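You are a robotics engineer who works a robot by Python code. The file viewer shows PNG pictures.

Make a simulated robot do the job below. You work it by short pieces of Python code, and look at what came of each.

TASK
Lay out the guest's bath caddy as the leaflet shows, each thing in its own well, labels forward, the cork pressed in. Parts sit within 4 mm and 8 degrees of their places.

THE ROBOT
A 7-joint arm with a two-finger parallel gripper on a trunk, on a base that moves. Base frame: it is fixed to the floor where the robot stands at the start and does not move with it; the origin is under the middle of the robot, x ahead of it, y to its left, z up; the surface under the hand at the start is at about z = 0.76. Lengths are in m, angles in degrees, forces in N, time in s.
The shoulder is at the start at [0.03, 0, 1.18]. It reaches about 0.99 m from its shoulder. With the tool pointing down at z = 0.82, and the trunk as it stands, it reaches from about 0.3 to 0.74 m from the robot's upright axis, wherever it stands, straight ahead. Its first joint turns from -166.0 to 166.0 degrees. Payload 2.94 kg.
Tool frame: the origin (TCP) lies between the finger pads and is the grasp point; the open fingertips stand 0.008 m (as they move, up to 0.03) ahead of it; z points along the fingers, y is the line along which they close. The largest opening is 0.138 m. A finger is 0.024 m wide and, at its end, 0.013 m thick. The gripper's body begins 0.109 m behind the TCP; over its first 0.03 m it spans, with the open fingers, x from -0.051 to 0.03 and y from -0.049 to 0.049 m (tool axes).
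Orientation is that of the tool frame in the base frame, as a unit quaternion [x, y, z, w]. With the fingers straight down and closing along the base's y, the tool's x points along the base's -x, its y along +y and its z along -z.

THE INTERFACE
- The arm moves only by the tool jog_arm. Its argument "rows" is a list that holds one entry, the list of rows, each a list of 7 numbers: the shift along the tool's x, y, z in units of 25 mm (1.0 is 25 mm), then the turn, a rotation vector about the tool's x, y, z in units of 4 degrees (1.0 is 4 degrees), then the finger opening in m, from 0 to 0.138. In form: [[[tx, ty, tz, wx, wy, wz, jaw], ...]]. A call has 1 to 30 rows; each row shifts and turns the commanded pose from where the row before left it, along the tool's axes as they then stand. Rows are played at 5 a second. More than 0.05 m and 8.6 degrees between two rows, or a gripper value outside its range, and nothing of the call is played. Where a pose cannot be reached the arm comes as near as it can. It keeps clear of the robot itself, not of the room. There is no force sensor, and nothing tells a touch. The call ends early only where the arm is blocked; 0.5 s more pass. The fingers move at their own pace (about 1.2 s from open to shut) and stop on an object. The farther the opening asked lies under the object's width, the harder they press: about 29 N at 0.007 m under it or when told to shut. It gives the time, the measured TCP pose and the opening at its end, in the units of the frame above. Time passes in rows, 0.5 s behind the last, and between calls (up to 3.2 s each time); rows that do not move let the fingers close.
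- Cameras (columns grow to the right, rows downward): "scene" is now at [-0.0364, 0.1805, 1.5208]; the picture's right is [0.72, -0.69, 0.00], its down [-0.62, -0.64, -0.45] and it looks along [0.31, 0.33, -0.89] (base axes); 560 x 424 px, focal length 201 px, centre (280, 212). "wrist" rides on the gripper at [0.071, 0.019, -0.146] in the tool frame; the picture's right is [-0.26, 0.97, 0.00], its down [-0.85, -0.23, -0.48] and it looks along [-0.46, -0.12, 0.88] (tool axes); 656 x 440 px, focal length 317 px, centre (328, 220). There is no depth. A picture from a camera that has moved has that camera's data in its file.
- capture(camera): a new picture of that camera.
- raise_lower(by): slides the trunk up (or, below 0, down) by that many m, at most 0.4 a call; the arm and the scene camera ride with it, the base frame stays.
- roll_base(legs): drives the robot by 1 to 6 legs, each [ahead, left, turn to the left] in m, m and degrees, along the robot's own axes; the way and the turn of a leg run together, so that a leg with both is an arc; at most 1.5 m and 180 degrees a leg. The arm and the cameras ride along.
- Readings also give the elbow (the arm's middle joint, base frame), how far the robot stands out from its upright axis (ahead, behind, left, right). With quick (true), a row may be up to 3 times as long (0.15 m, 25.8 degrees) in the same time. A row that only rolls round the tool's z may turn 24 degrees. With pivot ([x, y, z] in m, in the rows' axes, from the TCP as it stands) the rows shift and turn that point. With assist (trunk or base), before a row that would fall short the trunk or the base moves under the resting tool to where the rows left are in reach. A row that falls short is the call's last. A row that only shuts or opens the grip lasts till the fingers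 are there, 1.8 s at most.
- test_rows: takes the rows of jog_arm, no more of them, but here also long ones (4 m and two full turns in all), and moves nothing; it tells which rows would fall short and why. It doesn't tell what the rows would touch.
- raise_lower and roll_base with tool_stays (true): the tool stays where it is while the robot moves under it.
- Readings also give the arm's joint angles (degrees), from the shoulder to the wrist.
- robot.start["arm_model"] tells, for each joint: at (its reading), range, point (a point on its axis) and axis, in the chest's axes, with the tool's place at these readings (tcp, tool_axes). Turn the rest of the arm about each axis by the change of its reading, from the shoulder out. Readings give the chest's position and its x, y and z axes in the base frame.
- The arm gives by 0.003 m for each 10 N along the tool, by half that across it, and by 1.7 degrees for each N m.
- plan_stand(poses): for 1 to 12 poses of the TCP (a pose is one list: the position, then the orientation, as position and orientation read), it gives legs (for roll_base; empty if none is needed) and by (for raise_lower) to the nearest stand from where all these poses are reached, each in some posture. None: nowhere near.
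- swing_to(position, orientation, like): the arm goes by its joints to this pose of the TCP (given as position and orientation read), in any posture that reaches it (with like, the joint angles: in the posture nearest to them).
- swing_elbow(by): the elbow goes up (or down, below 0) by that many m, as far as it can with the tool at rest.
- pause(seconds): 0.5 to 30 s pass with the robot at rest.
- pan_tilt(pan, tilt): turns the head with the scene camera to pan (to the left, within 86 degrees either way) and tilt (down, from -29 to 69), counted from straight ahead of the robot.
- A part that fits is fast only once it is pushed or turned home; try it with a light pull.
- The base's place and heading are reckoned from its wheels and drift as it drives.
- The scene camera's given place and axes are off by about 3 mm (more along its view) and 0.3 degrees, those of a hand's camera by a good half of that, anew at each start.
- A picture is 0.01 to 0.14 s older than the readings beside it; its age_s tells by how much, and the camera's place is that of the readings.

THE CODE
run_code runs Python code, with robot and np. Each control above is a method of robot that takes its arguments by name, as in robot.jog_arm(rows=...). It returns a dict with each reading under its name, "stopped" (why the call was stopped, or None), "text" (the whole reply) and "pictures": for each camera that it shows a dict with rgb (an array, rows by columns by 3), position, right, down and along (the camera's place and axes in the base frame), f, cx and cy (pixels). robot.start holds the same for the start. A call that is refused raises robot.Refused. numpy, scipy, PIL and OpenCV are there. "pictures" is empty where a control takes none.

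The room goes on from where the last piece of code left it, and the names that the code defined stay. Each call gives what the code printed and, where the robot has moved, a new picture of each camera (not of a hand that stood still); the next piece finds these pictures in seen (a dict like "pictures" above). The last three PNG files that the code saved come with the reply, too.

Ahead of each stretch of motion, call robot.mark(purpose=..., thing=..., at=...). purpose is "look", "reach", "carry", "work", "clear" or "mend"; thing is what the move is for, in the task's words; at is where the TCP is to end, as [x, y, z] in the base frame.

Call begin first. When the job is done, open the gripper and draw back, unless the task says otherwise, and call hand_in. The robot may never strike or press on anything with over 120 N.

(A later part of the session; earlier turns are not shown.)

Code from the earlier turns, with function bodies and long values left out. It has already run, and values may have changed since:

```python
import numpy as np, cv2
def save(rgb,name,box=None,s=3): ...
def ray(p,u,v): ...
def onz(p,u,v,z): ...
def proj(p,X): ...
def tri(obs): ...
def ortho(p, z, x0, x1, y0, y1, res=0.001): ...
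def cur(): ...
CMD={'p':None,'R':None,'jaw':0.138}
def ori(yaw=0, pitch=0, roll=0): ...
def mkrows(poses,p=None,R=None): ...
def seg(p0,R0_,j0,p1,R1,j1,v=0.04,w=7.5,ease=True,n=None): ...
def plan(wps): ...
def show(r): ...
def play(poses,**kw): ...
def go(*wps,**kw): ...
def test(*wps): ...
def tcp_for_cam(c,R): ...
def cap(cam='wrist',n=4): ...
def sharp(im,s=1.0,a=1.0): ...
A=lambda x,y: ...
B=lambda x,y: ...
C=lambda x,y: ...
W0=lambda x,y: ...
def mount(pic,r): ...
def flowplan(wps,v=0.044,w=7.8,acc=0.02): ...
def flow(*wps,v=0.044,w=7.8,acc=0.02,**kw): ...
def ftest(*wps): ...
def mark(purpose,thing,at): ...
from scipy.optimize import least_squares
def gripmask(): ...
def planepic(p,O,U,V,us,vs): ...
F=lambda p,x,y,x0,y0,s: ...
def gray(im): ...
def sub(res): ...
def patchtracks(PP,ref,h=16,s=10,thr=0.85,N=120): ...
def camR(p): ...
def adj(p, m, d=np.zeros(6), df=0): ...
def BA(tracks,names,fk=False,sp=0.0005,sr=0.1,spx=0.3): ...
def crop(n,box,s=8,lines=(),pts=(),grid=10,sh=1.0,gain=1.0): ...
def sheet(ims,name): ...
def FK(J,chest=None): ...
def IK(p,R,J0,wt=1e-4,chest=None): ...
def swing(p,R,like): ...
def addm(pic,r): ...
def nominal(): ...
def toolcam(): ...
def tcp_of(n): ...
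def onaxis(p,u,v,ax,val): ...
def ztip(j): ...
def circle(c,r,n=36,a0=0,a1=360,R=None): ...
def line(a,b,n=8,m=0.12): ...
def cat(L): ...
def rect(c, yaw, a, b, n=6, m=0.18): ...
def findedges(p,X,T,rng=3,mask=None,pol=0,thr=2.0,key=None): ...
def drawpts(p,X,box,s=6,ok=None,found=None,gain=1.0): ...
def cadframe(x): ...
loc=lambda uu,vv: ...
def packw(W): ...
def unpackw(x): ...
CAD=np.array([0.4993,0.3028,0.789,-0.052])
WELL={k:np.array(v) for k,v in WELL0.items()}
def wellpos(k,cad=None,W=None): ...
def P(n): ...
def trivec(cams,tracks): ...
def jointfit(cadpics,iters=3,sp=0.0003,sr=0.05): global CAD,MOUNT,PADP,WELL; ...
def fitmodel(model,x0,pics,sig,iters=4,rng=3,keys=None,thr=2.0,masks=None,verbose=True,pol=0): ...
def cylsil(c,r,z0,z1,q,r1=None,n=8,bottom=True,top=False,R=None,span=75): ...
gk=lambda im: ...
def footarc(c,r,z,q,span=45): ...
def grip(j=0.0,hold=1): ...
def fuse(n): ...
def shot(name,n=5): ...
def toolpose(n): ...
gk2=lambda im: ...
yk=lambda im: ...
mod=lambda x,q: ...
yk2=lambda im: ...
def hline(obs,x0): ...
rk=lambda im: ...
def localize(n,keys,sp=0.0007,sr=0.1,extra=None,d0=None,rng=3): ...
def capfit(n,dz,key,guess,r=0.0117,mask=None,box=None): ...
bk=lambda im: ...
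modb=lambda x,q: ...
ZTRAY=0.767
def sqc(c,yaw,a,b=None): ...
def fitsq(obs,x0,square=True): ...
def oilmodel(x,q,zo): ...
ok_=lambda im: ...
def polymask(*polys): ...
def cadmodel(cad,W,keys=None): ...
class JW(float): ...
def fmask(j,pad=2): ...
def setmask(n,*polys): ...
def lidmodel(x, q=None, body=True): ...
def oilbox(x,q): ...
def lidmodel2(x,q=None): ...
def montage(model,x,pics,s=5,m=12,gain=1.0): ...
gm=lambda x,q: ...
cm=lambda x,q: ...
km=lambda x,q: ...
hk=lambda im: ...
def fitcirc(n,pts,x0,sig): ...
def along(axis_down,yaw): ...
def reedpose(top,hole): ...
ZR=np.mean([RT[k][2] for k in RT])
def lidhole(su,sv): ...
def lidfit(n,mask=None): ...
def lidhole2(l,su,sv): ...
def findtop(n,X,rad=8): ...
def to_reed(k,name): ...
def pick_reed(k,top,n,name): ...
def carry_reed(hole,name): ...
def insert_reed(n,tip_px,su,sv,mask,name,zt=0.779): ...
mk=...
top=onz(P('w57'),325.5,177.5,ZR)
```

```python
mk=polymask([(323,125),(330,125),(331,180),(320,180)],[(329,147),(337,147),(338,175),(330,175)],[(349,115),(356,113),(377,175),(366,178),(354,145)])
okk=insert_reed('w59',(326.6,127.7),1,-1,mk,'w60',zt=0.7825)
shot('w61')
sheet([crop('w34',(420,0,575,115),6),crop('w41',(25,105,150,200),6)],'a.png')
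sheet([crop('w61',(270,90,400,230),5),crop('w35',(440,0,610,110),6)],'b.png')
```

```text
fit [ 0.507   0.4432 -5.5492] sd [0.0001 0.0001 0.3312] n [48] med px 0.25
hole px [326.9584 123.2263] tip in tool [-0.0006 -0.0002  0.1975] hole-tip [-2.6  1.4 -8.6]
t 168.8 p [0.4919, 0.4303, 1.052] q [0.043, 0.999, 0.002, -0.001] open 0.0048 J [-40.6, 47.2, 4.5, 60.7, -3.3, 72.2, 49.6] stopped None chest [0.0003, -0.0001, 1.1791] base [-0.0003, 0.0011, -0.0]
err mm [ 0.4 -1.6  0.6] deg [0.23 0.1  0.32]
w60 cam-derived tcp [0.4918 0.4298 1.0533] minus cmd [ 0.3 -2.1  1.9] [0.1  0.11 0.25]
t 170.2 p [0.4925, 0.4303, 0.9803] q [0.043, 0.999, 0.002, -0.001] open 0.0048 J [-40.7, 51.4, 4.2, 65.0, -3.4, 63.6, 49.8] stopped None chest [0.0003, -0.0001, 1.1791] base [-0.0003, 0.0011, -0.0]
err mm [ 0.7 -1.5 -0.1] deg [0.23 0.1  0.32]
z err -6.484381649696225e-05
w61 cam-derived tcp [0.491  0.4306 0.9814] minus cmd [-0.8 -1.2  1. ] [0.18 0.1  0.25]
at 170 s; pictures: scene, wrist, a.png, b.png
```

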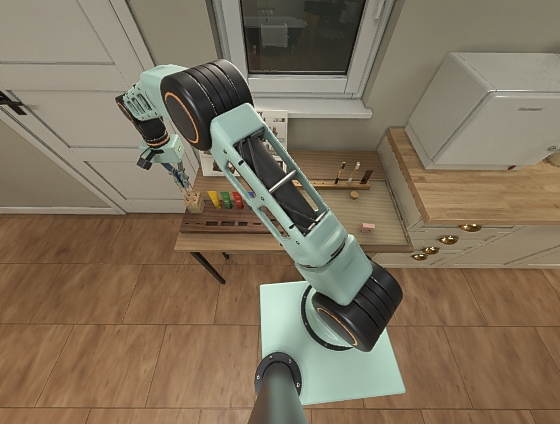

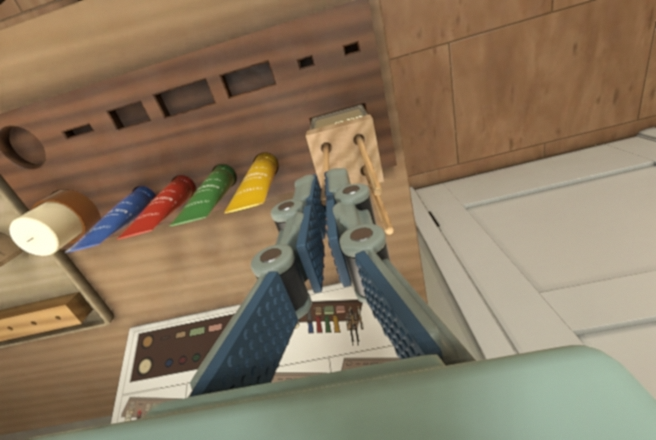

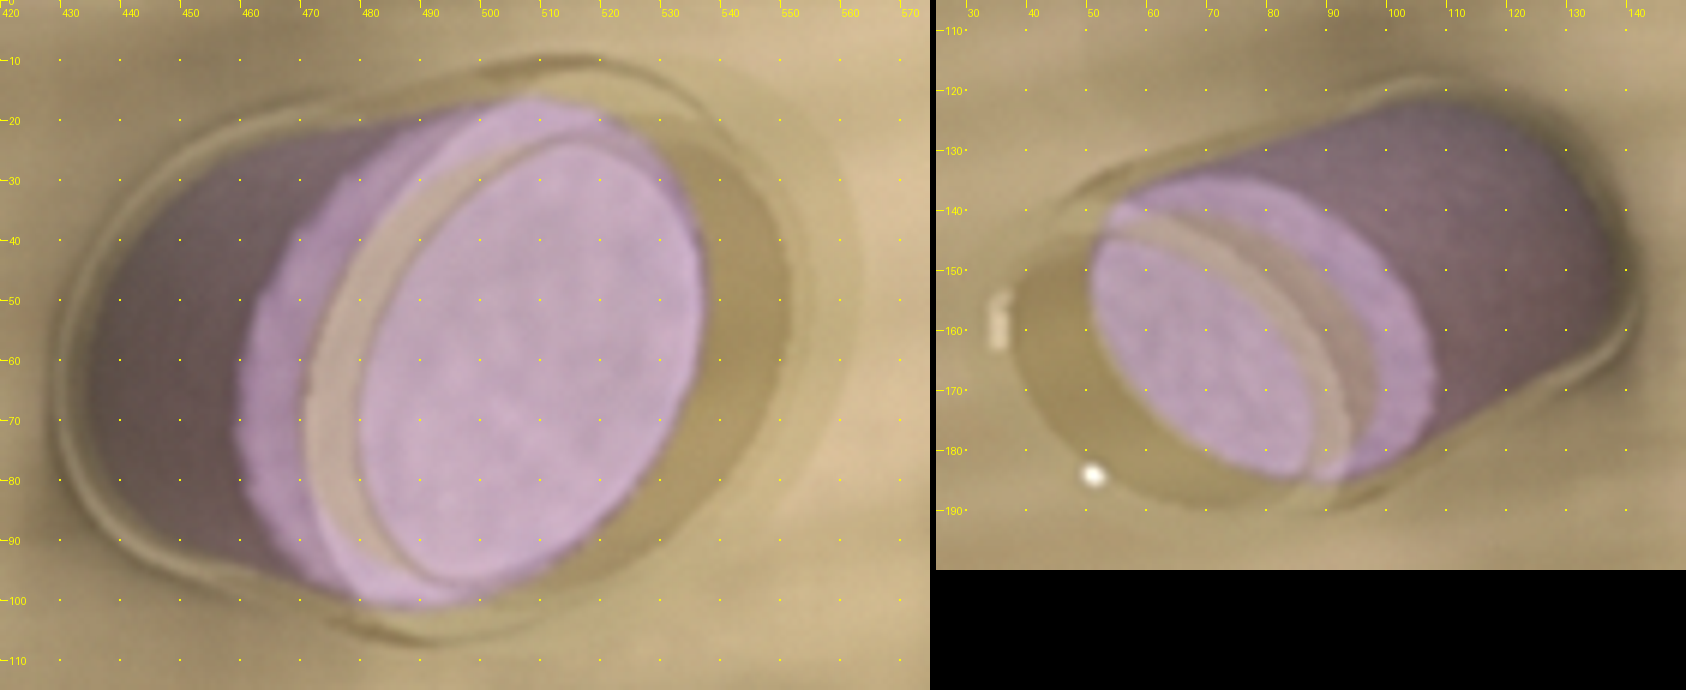

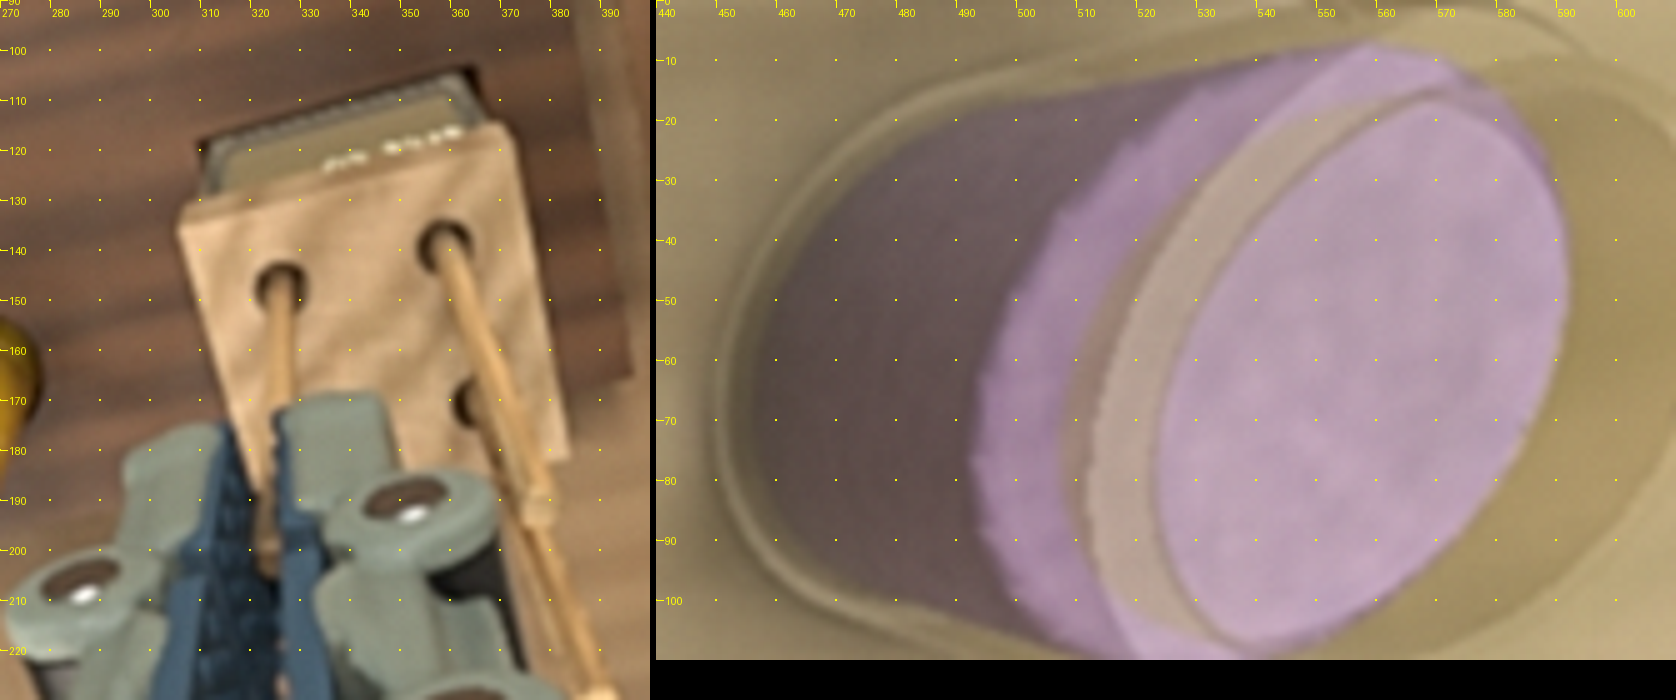

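```python
def fitcircm(obs,x0,sig):
    x0=np.array(x0,float)
    def res(x):
        o=[]
        for n,pts in obs.items():
            uv=proj(P(n),circle([x[0],x[1],x[3]],x[2],1440)[0])
            for p in np.array(pts,float):
                d=np.linalg.norm(uv-p,axis=1);k=d.argmin();t=uv[(k+1)%1440]-uv[k-1];nr=np.array([t[1],-t[0]])/np.linalg.norm(t);o.append((uv[k]-p)@nr/0.5)
        return np.r_[o,(x-x0)/sig]
    s=least_squares(res,x0,x_scale=0.001,diff_step=1e-5);print('circle',np.round(s.x,4),'res px',np.round(s.fun[:-4]*0.5,1));return s.x
j0=tri([(P('w34'),498.5,58.7),(P('w41'),79.5,160)])[0]
SA=fitcircm({'w34':[(459,71),(538,47),(508,15.5),(488,102)],'w41':[(50.5,151),(108.5,170),(72,134),(90,185.5)]},[*j0[:2],0.019,j0[2]],[.01,.01,.01,.01])
NI=fitcircm({'w34':[(479.5,68),(552,50),(527,22.5),(506,98.5)],'w41':[(37.5,158),(88,177),(54,143.5),(72,189.5)]},[*SA[:2],0.016,SA[3]+0.012],[.0003,.0003,.01,.01])
NO=fitcircm({'w34':[(471,70),(563.5,47)],'w41':[(94,177),(70,144.5)]},[*SA[:2],0.02,NI[3]],[.0003,.0003,.01,.001])
BB=fitcircm({'w34':[(428,63),(440,30.5),(440,91)],'w41':[(143.5,152),(130,126),(112,117.3)]},[*SA[:2],0.022,ZTRAY],[.0003,.0003,.01,.0005])
cs=[circle([c[0],c[1],c[3]],c[2],60)[0] for c in (SA,NI,NO,BB)]+[circle([SA[0],SA[1],SA[3]+0.003],BB[2],60)[0]]
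sheet([drawpts(P('w34'),np.vstack(cs),(420,0,575,115),6),drawpts(P('w41'),np.vstack(cs),(25,105,150,200),6)],'a.png')
km=lambda x,q:cylsil(x[:2],x[4],ZTRAY,x[3],q,r1=x[2],top=True,n=4)
CK=fitmodel(km,[0.5225,-0.2698,0.019,0.789,0.0145],['w44','w45','w49','w53','w57','w3'],[.003,.003,.002,.003,.002],rng=2)
sheet(montage(km,CK,['w44','w45','w57','w3'],6),'b.png')
```

```text
circle [ 0.4146 -0.0497  0.0196  0.8124] res px [ 0.1  0.   0.5  0.2 -0.2  0.1 -0.8 -0.4]
circle [ 0.4146 -0.0496  0.016   0.8289] res px [ 0.5  0.8 -0.8 -0.2 -0.2 -0.4  0.7 -0.3]
circle [ 0.4147 -0.0498  0.0206  0.8304] res px [ 0.1  0.1  0.  -0.3]
circle [ 0.4142 -0.0501  0.0227  0.7672] res px [-0.3  1.3 -0.3  0.  -0.5 -0.5]
fit [ 0.5225 -0.2687  0.0184  0.7907  0.0137] sd [0.0001 0.0001 0.     0.0002 0.0001] n [56, 56, 56, 55, 56, 55] med px 0.53
at 170 s; pictures: a.png, b.png
```

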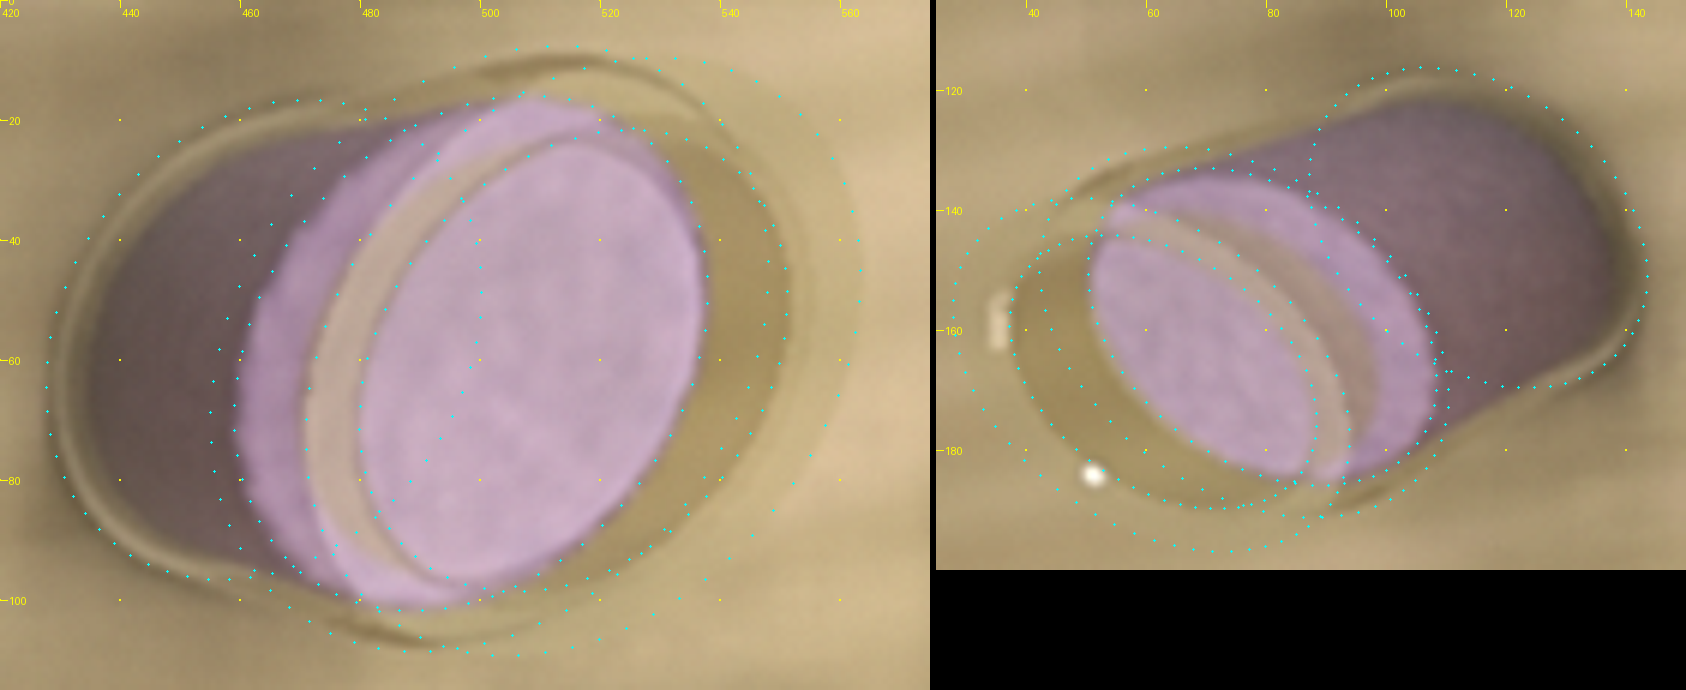

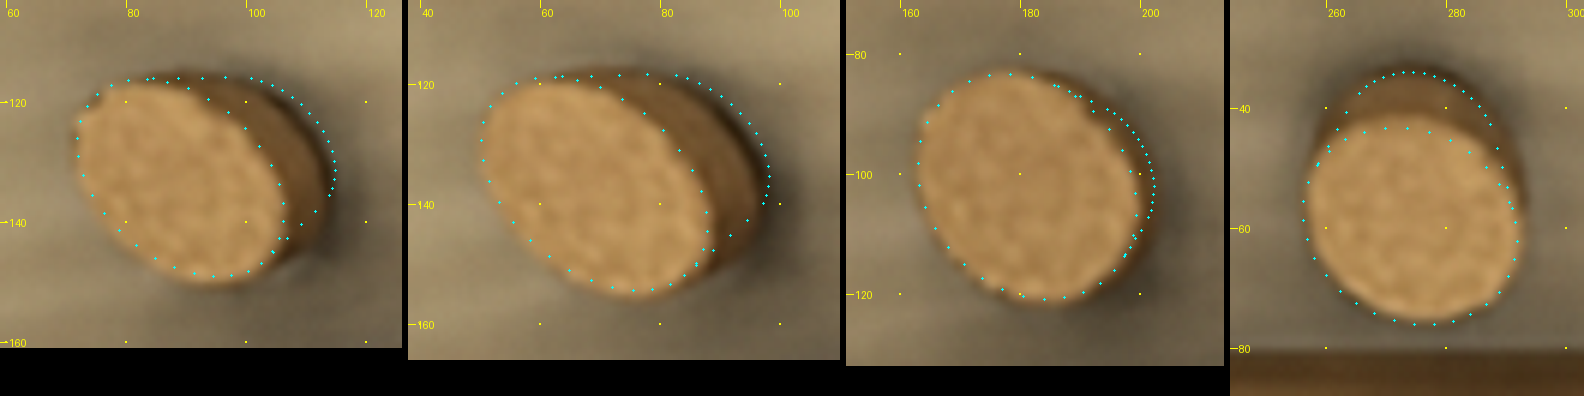

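```python
JC=SA[:2].copy();gp=np.r_[JC,0.8235]
up=CMD['p']+[0,0,0.045]
wp=[dict(p=up,r=0.012,v=0.03),dict(p=[0.46,0.30,1.03],r=0.08),dict(p=[JC[0],JC[1],0.96],r=0.07,j=0.066),dict(p=gp+[0,0,0.048])]
rt=ftest(*wp)
if 'every row is in reach' in rt['text']:
    mark('clear','reed',up)
    grip(0.013,2)
    shot('w62',3)
    ps=flowplan(wp)
    mark('reach','bath salt jar',gp)
    play(ps);shot('w63')
    cs=[circle([c[0],c[1],c[3]],c[2],60)[0] for c in (SA,NI,NO,BB)]
    sheet([crop('w62',(270,90,400,250),5),drawpts(P('w63'),np.vstack(cs),(270,100,390,230),7)],'a.png')
```

```text
17 rows: every row is in reach
t 171.0 p [0.4924, 0.4303, 0.9804] q [0.043, 0.999, 0.002, -0.001] open 0.0127 J [-40.7, 51.4, 4.2, 65.0, -3.5, 63.6, 49.8] stopped None chest [0.0003, -0.0001, 1.1791] base [-0.0003, 0.0011, -0.0]
err mm [ 0.6 -1.5  0. ] deg [0.23 0.1  0.32]
w62 cam-derived tcp [0.4909 0.4306 0.9815] minus cmd [-0.9 -1.2  1.2] [0.18 0.09 0.25]
t 175.0 p [0.4156, -0.0506, 0.8707] q [0.042, 0.999, 0.001, -0.001] open 0.0666 J [6.3, 34.5, -1.4, 124.4, 2.3, 21.2, -4.7] stopped None chest [0.0003, -0.0001, 1.1791] base [-0.0003, 0.0011, -0.0]
err mm [ 1.  -0.9 -0.8] deg [0.12 0.11 0.43]
w63 cam-derived tcp [ 0.4154 -0.0512  0.8707] minus cmd [ 0.8 -1.5 -0.8] [0.04 0.   0.38]
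at 175 s; pictures: scene, wrist, a.png
```

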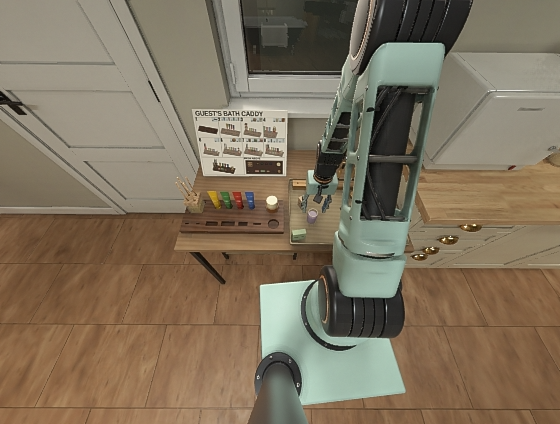

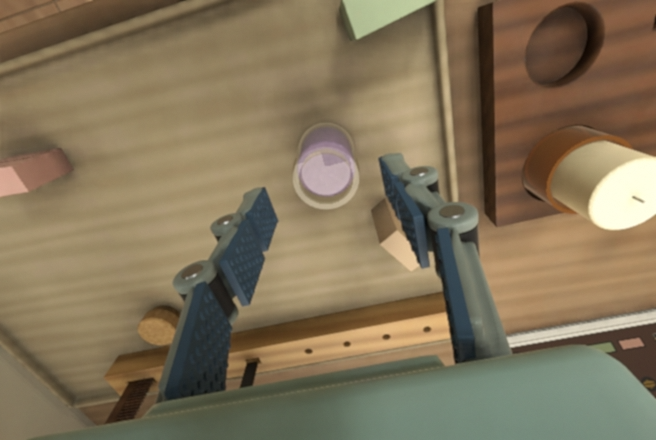

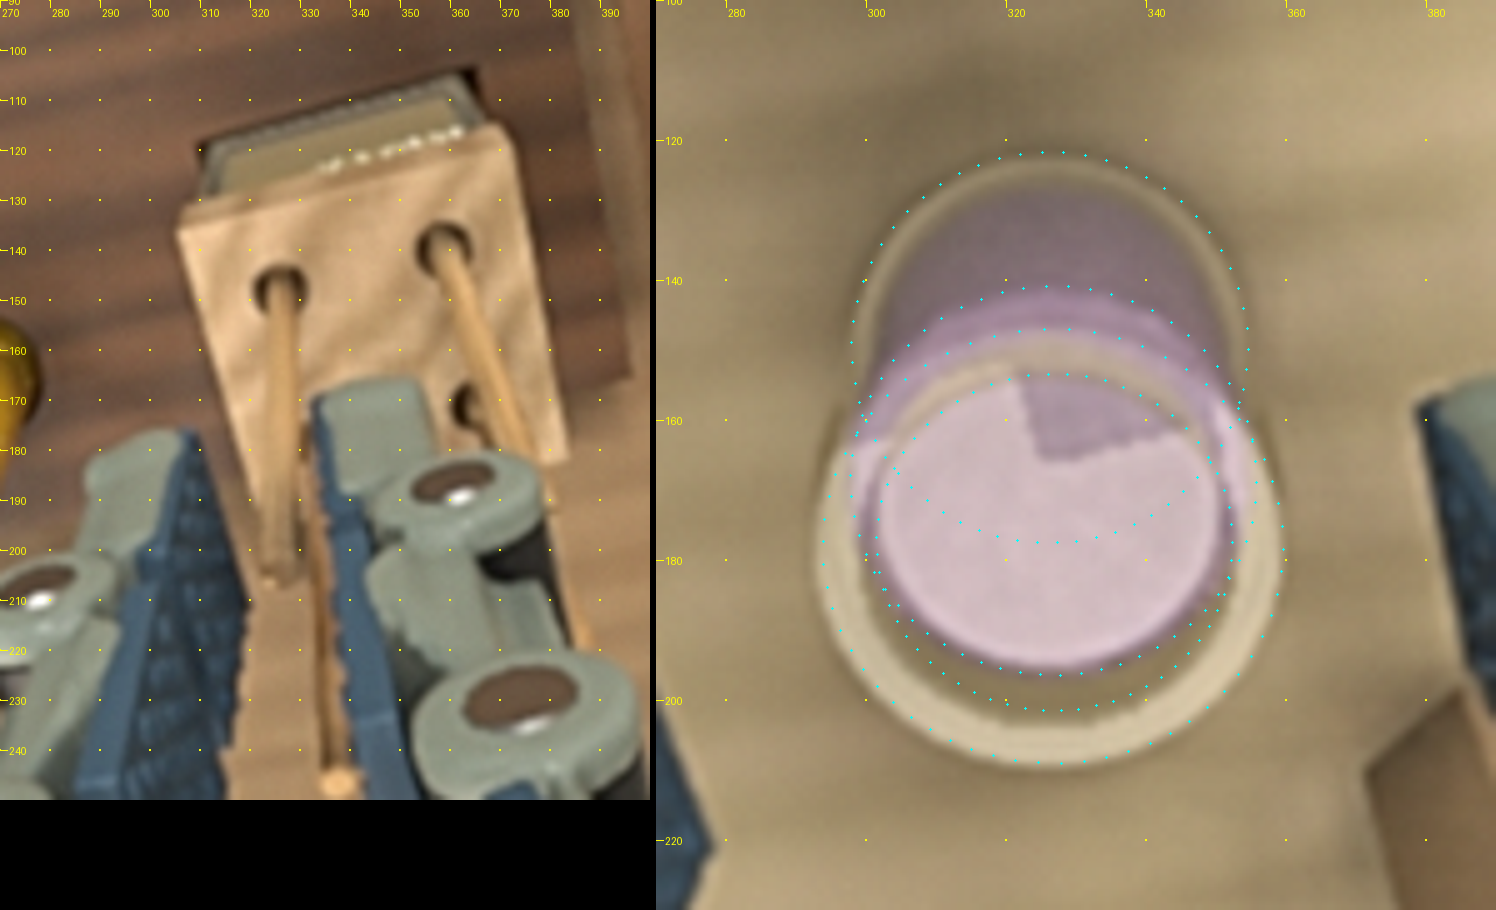

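```python
J63=fitcirc('w63',[(292.7,179),(359.2,179),(326,147.3),(326,209.7)],[JC[0],JC[1],0.0206,0.8304],[.01,.01,.001,.0005])
JI=fitcirc('w63',[(299,179),(353,179),(326,153),(326,203.7)],[JC[0],JC[1],0.0165,0.8304],[.01,.01,.003,.0005])
p63,_=toolpose('w63');off=p63-CMD['p'];print(off)
gp=np.array([J63[0]-off[0],J63[1]-off[1],0.8235-off[2]])
r=flow(dict(p=gp,j=0.06,v=0.025))
r=grip(0.0)
shot('w64')
p64,R64=toolpose('w64');dzj=p64[2]-ZTRAY
wj=wellpos('jar');hov=wj+[0,0,0.010+dzj]-off*[1,1,0]
wp=[dict(p=[gp[0],gp[1],0.92],r=0.04),dict(p=[hov[0],hov[1],0.92],r=0.04),dict(p=hov)]
rt=ftest(*wp)
if 0.040<r['opening']<0.047 and 'every row is in reach' in rt['text']:
    mark('carry','bath salt jar',hov-[0,0,0.023])
    r=flow(*wp,v=0.04,acc=0.015)
    shot('w65')
    X,T,lab=cadmodel(CAD,WELL)
    sheet([crop('w64',(270,110,390,260),6),drawpts(P('w65'),X,(270,110,390,260),6)],'a.png')
```

```text
circle [ 0.4149 -0.0504  0.0208  0.8304] res px [ 0.1  0.1 -0.1 -0.1]
circle [ 0.4144 -0.0502  0.0169  0.8304] res px [ 0.1  0.1 -0.1 -0.1]
[ 0.0005 -0.0007 -0.0005]
t 176.1 p [0.4164, -0.0511, 0.8239] q [0.042, 0.999, 0.001, -0.001] open 0.0605 J [6.7, 41.8, -0.9, 123.1, 2.5, 15.2, -4.9] stopped None chest [0.0004, -0.0001, 1.1791] base [-0.0003, 0.0011, -0.0]
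err mm [ 2.1 -1.4 -0.1] deg [0.12 0.11 0.43]
t 177.2 p [0.4162, -0.051, 0.8241] q [0.042, 0.999, 0.0, 0.0] open 0.0439 J [6.6, 41.8, -1.0, 123.2, 2.5, 15.1, -4.8] stopped None chest [0.0003, -0.0001, 1.1791] base [-0.0003, 0.0011, -0.0]
err mm [ 1.9 -1.3  0.1] deg [0.   0.   0.43]
w64 cam-derived tcp [ 0.4149 -0.0502  0.8253] minus cmd [ 0.6 -0.5  1.3] [-0.11 -0.03  0.31]
10 rows: every row is in reach
t 179.8 p [0.4002, 0.1152, 0.8524] q [0.042, 0.999, 0.0, 0.0] open 0.0439 J [-18.6, 36.8, -1.4, 124.7, 2.7, 18.5, 19.9] stopped None chest [0.0004, -0.0001, 1.1791] base [-0.0003, 0.0011, -0.0]
err mm [ 2.2 -1.3 -1.6] deg [0.   0.   0.43]
w65 cam-derived tcp [0.3987 0.1156 0.8542] minus cmd [ 0.7 -0.9  0.2] [0.1  0.05 0.31]
at 180 s; pictures: scene, wrist, a.png
```

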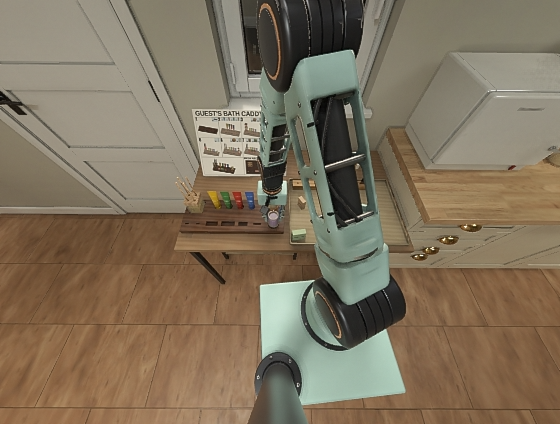

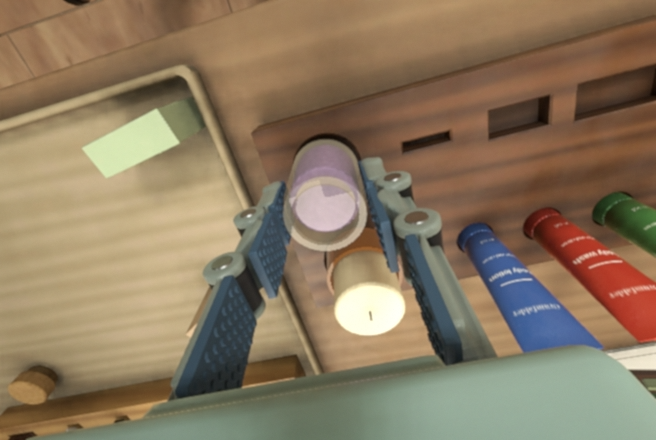

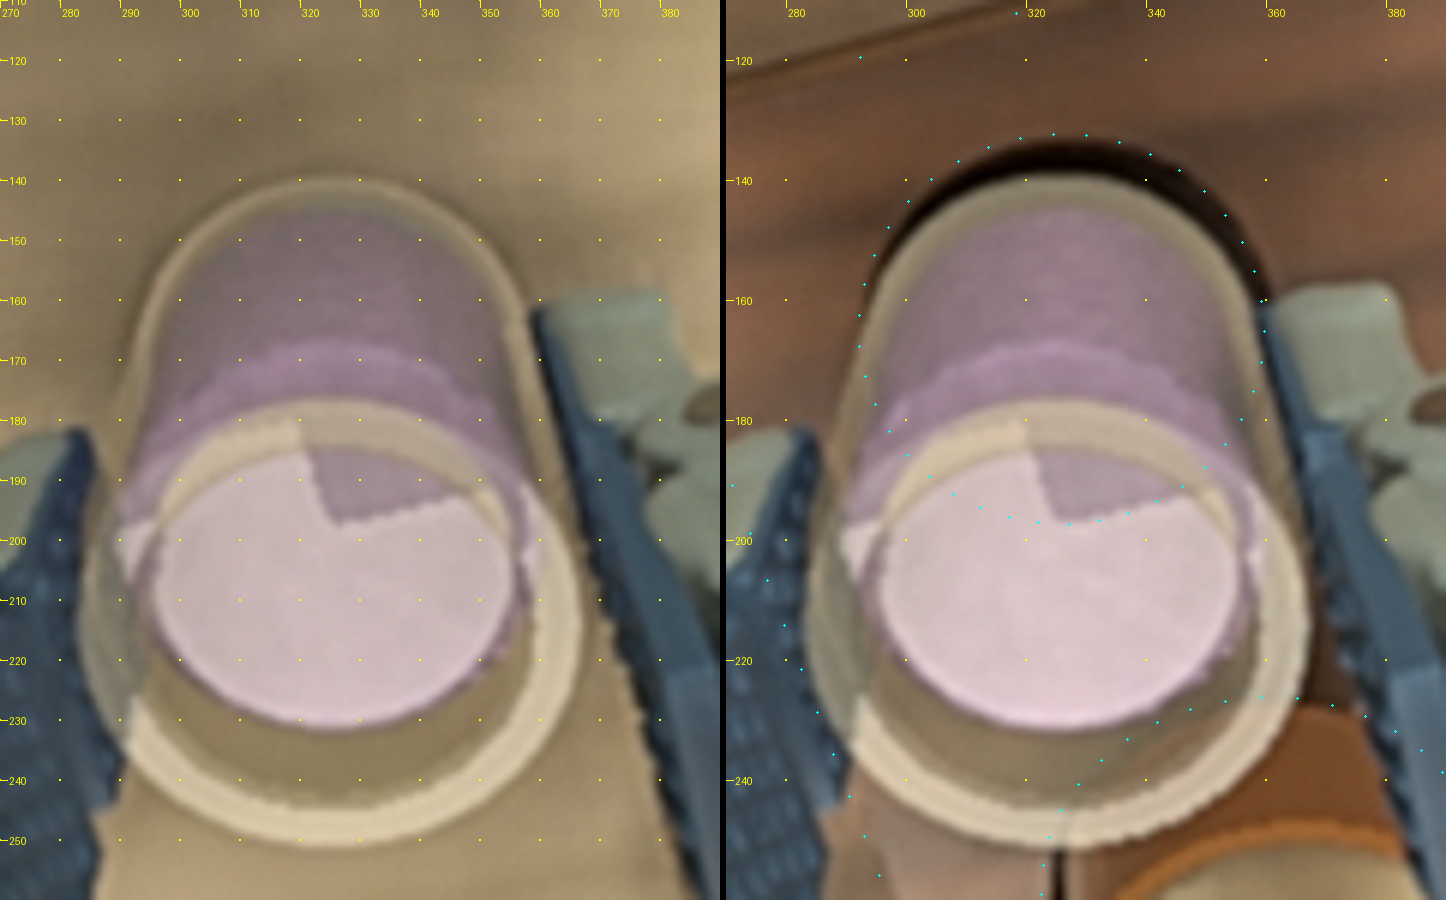

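```python
setmask('w65',[(282,215),(292,162),(305,143),(326,136.5),(348,143),(360,160),(370,215),(410,260),(410,340),(330,340),(285,240)],[(460,235),(656,190),(656,350),(500,350)])
localize('w65',['jar','comb','tan','gsoap','outline'])
p65,R65=toolpose('w65');zt=p65[2]+(0.8304-p64[2])
j65=fitcirc('w65',[(283,214),(367.2,214),(325,176.3),(325.5,251.3)],[0.3986,0.1158,0.0208,zt],[.01,.01,.0002,.001])
d=wj[:2]-j65[:2];zb=j65[3]-(0.8304-ZTRAY);print('well-jar',np.round(d*1e3,1),'bottom above caddy',zb-CAD[2])
q=CMD['p']+[d[0],d[1],0]
r=flow(dict(p=q-[0,0,0.003],v=0.010,r=0.002),dict(p=q-[0,0,zb-0.7732],v=0.010))
shot('w66')
sheet([crop('w66',(270,110,390,260),5),crop('w66',(0,370,70,425),9,gain=1.4),crop('w63',(130,298,185,352),9,gain=1.4)],'a.png')
```

```text
w65 delta [-0.72 -0.59  0.12] [-0.04  0.03 -0.11] n 92 med px 0.38
circle [0.3987 0.1145 0.0209 0.8601] res px [0.  0.  0.1 0.1]
well-jar [-0.1  1.4] bottom above caddy 0.0100761411188518
t 180.6 p [0.3978, 0.1151, 0.8316] q [0.042, 0.999, 0.0, -0.001] open 0.0439 J [-18.6, 40.5, -1.2, 124.0, 2.8, 15.6, 19.9] stopped None chest [0.0005, -0.0001, 1.1791] base [-0.0003, 0.0011, -0.0]
err mm [-0.1 -2.8  1.1] deg [0.01 0.11 0.43]
w66 cam-derived tcp [0.3984 0.1157 0.8309] minus cmd [ 0.5 -2.2  0.4] [-0.02  0.06  0.28]
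at 181 s; pictures: scene, wrist, a.png
```

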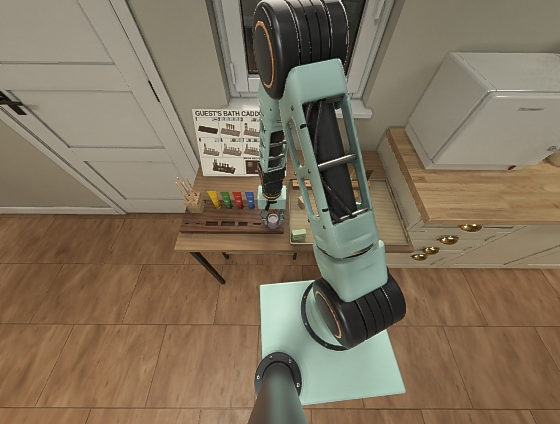

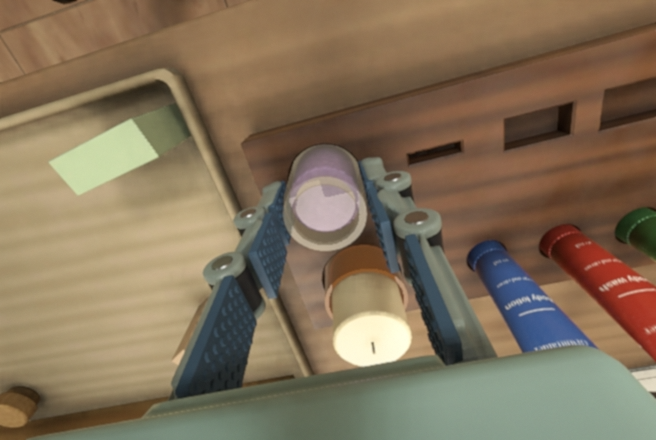

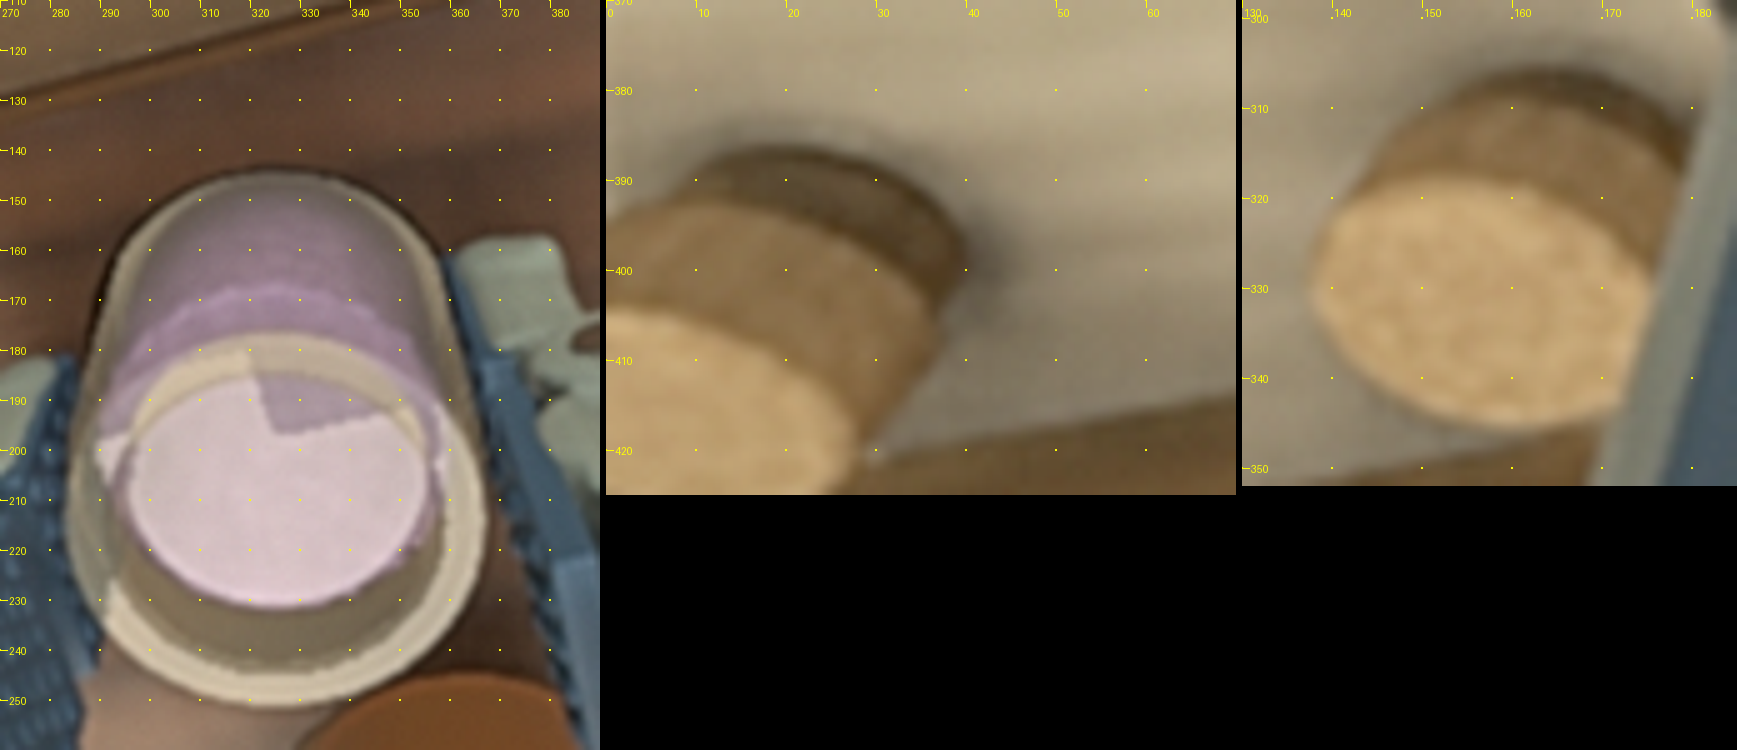

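```python
def corkm(x,q):
    # cx,cy,r head,z top,head h,r plug,z bottom
    a=cylsil(x[:2],x[2],x[3]-x[4],x[3],q,top=True,n=3);e=q['position'][:2]-x[:2];ang=np.degrees(np.arctan2(e[1],e[0]))
    return cat([a,circle([x[0],x[1],x[6]],x[5],12,ang-50,ang+50)])
for pics in (['w65','w66'],['w63','w65','w66','w44','w45']):
    CK=fitmodel(corkm,[0.5225,-0.269,0.019,0.7905,0.012,0.0155,0.767],pics,[.003,.003,.002,.002,.002,.002,.0003],rng=3,thr=1.2)
ims=montage(corkm,CK,['w65','w66','w63'],6)
gp=np.array([CK[0],CK[1],CK[3]-CK[4]+0.002+0.028]);print(gp)
up=CMD['p']+[0,0,0.06]
wp=[dict(p=up,r=0.025),dict(p=[0.46,-0.10,0.915],r=0.08),dict(p=[gp[0]-0.002,gp[1],0.90],r=0.04,j=0.058),dict(p=gp+[-0.002,0,0.024])]
rt=ftest(*wp)
if 'every row is in reach' in rt['text']:
    mark('clear','bath salt jar',up)
    grip(0.06)
    shot('w67')
    ps=flowplan(wp)
    mark('reach','cork',gp)
    play(ps);shot('w68')
    sheet(ims,'a.png')
    sheet([crop('w67',(270,110,390,260),6),drawpts(P('w68'),corkm(CK,P('w68'))[0],(270,110,390,230),7)],'b.png')
```

```text
fit [ 0.5172 -0.2582  0.0186  0.7951  0.0118  0.013   0.7727] sd [0.0009 0.0018 0.0001 0.0009 0.0001 0.0011 0.0011] n [66, 46] med px 0.31
fit [ 0.5234 -0.271   0.0186  0.789   0.0125  0.0149  0.7669] sd [0.0001 0.0001 0.0001 0.0001 0.0001 0.0002 0.0002] n [32, 66, 47, 66, 66] med px 0.41
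[ 0.5234 -0.271   0.8064]
15 rows: every row is in reach
t 181.2 p [0.398, 0.1152, 0.8317] q [0.042, 0.999, 0.0, 0.0] open 0.0599 J [-18.6, 40.5, -1.2, 123.9, 2.8, 15.6, 19.9] stopped None chest [0.0003, -0.0001, 1.1791] base [-0.0003, 0.0011, -0.0]
err mm [ 0.1 -2.7  1.2] deg [0.   0.   0.43]
w67 cam-derived tcp [0.3984 0.1158 0.831 ] minus cmd [ 0.5 -2.   0.4] [-0.01  0.04  0.28]
t 184.7 p [0.5235, -0.2738, 0.8279] q [0.045, 0.999, 0.001, -0.002] open 0.0575 J [28.6, 56.1, -0.5, 84.9, 0.6, 39.3, -24.2] stopped None chest [0.0003, -0.0001, 1.1791] base [-0.0003, 0.0011, -0.0]
err mm [ 2.1 -2.8 -2.5] deg [0.12 0.22 0.09]
w68 cam-derived tcp [ 0.5222 -0.2727  0.8296] minus cmd [ 0.8 -1.7 -0.8] [0.1  0.23 0.13]
at 185 s; pictures: scene, wrist, a.png, b.png
```

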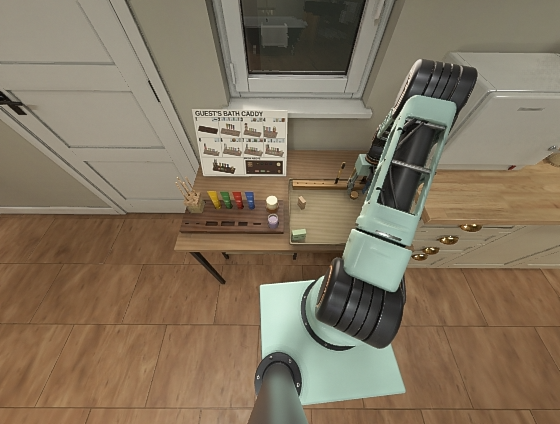

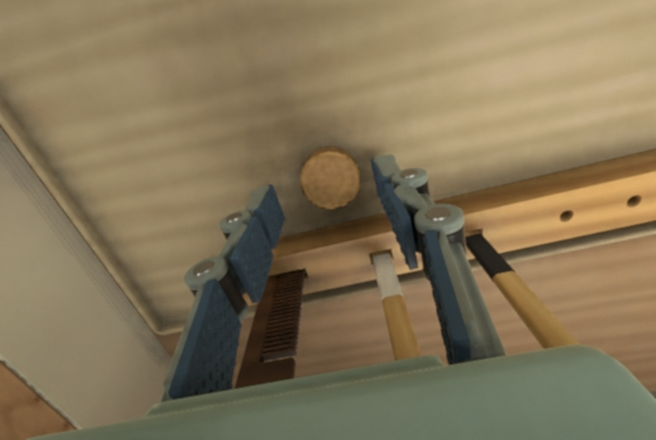

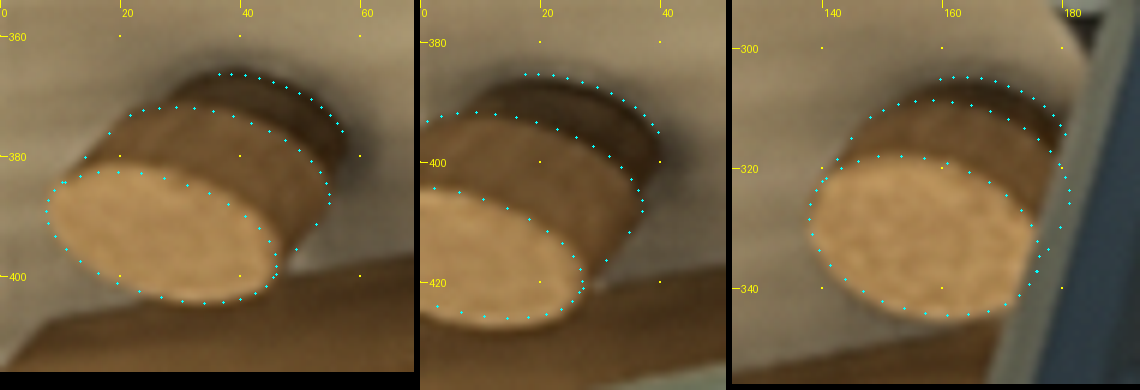

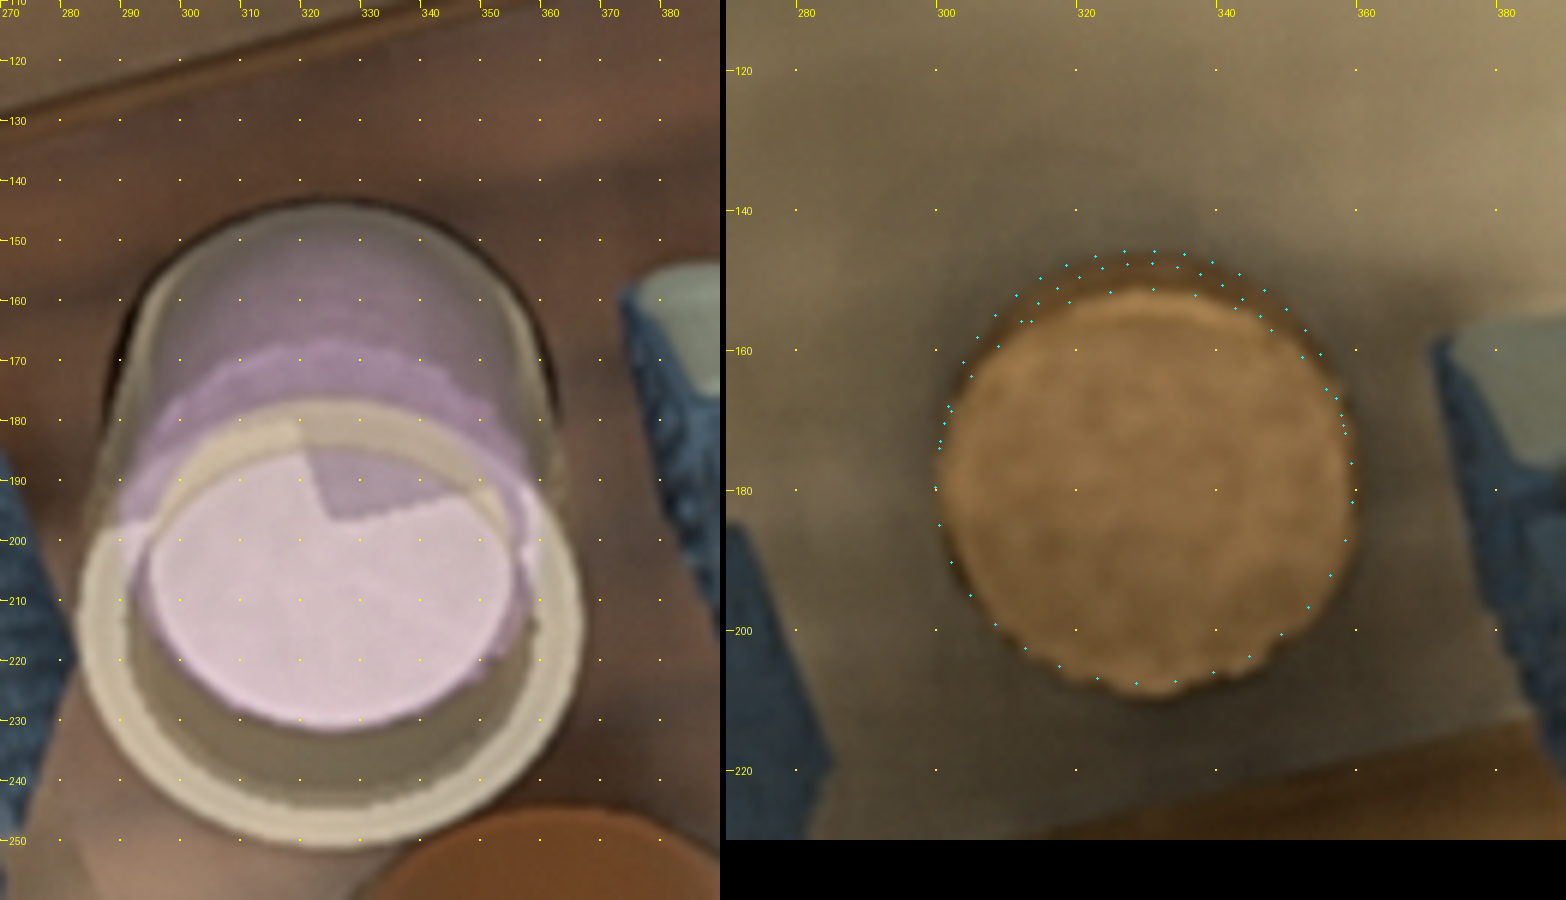

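```python
sheet([crop('w57',(90,125,290,220),7)],'a.png')
sheet([crop('w44',(0,155,190,260),7)],'b.png')
sheet([crop('w3',(205,95,370,215),8)],'c.png')
```

```text
at 185 s; pictures: a.png, b.png, c.png
```

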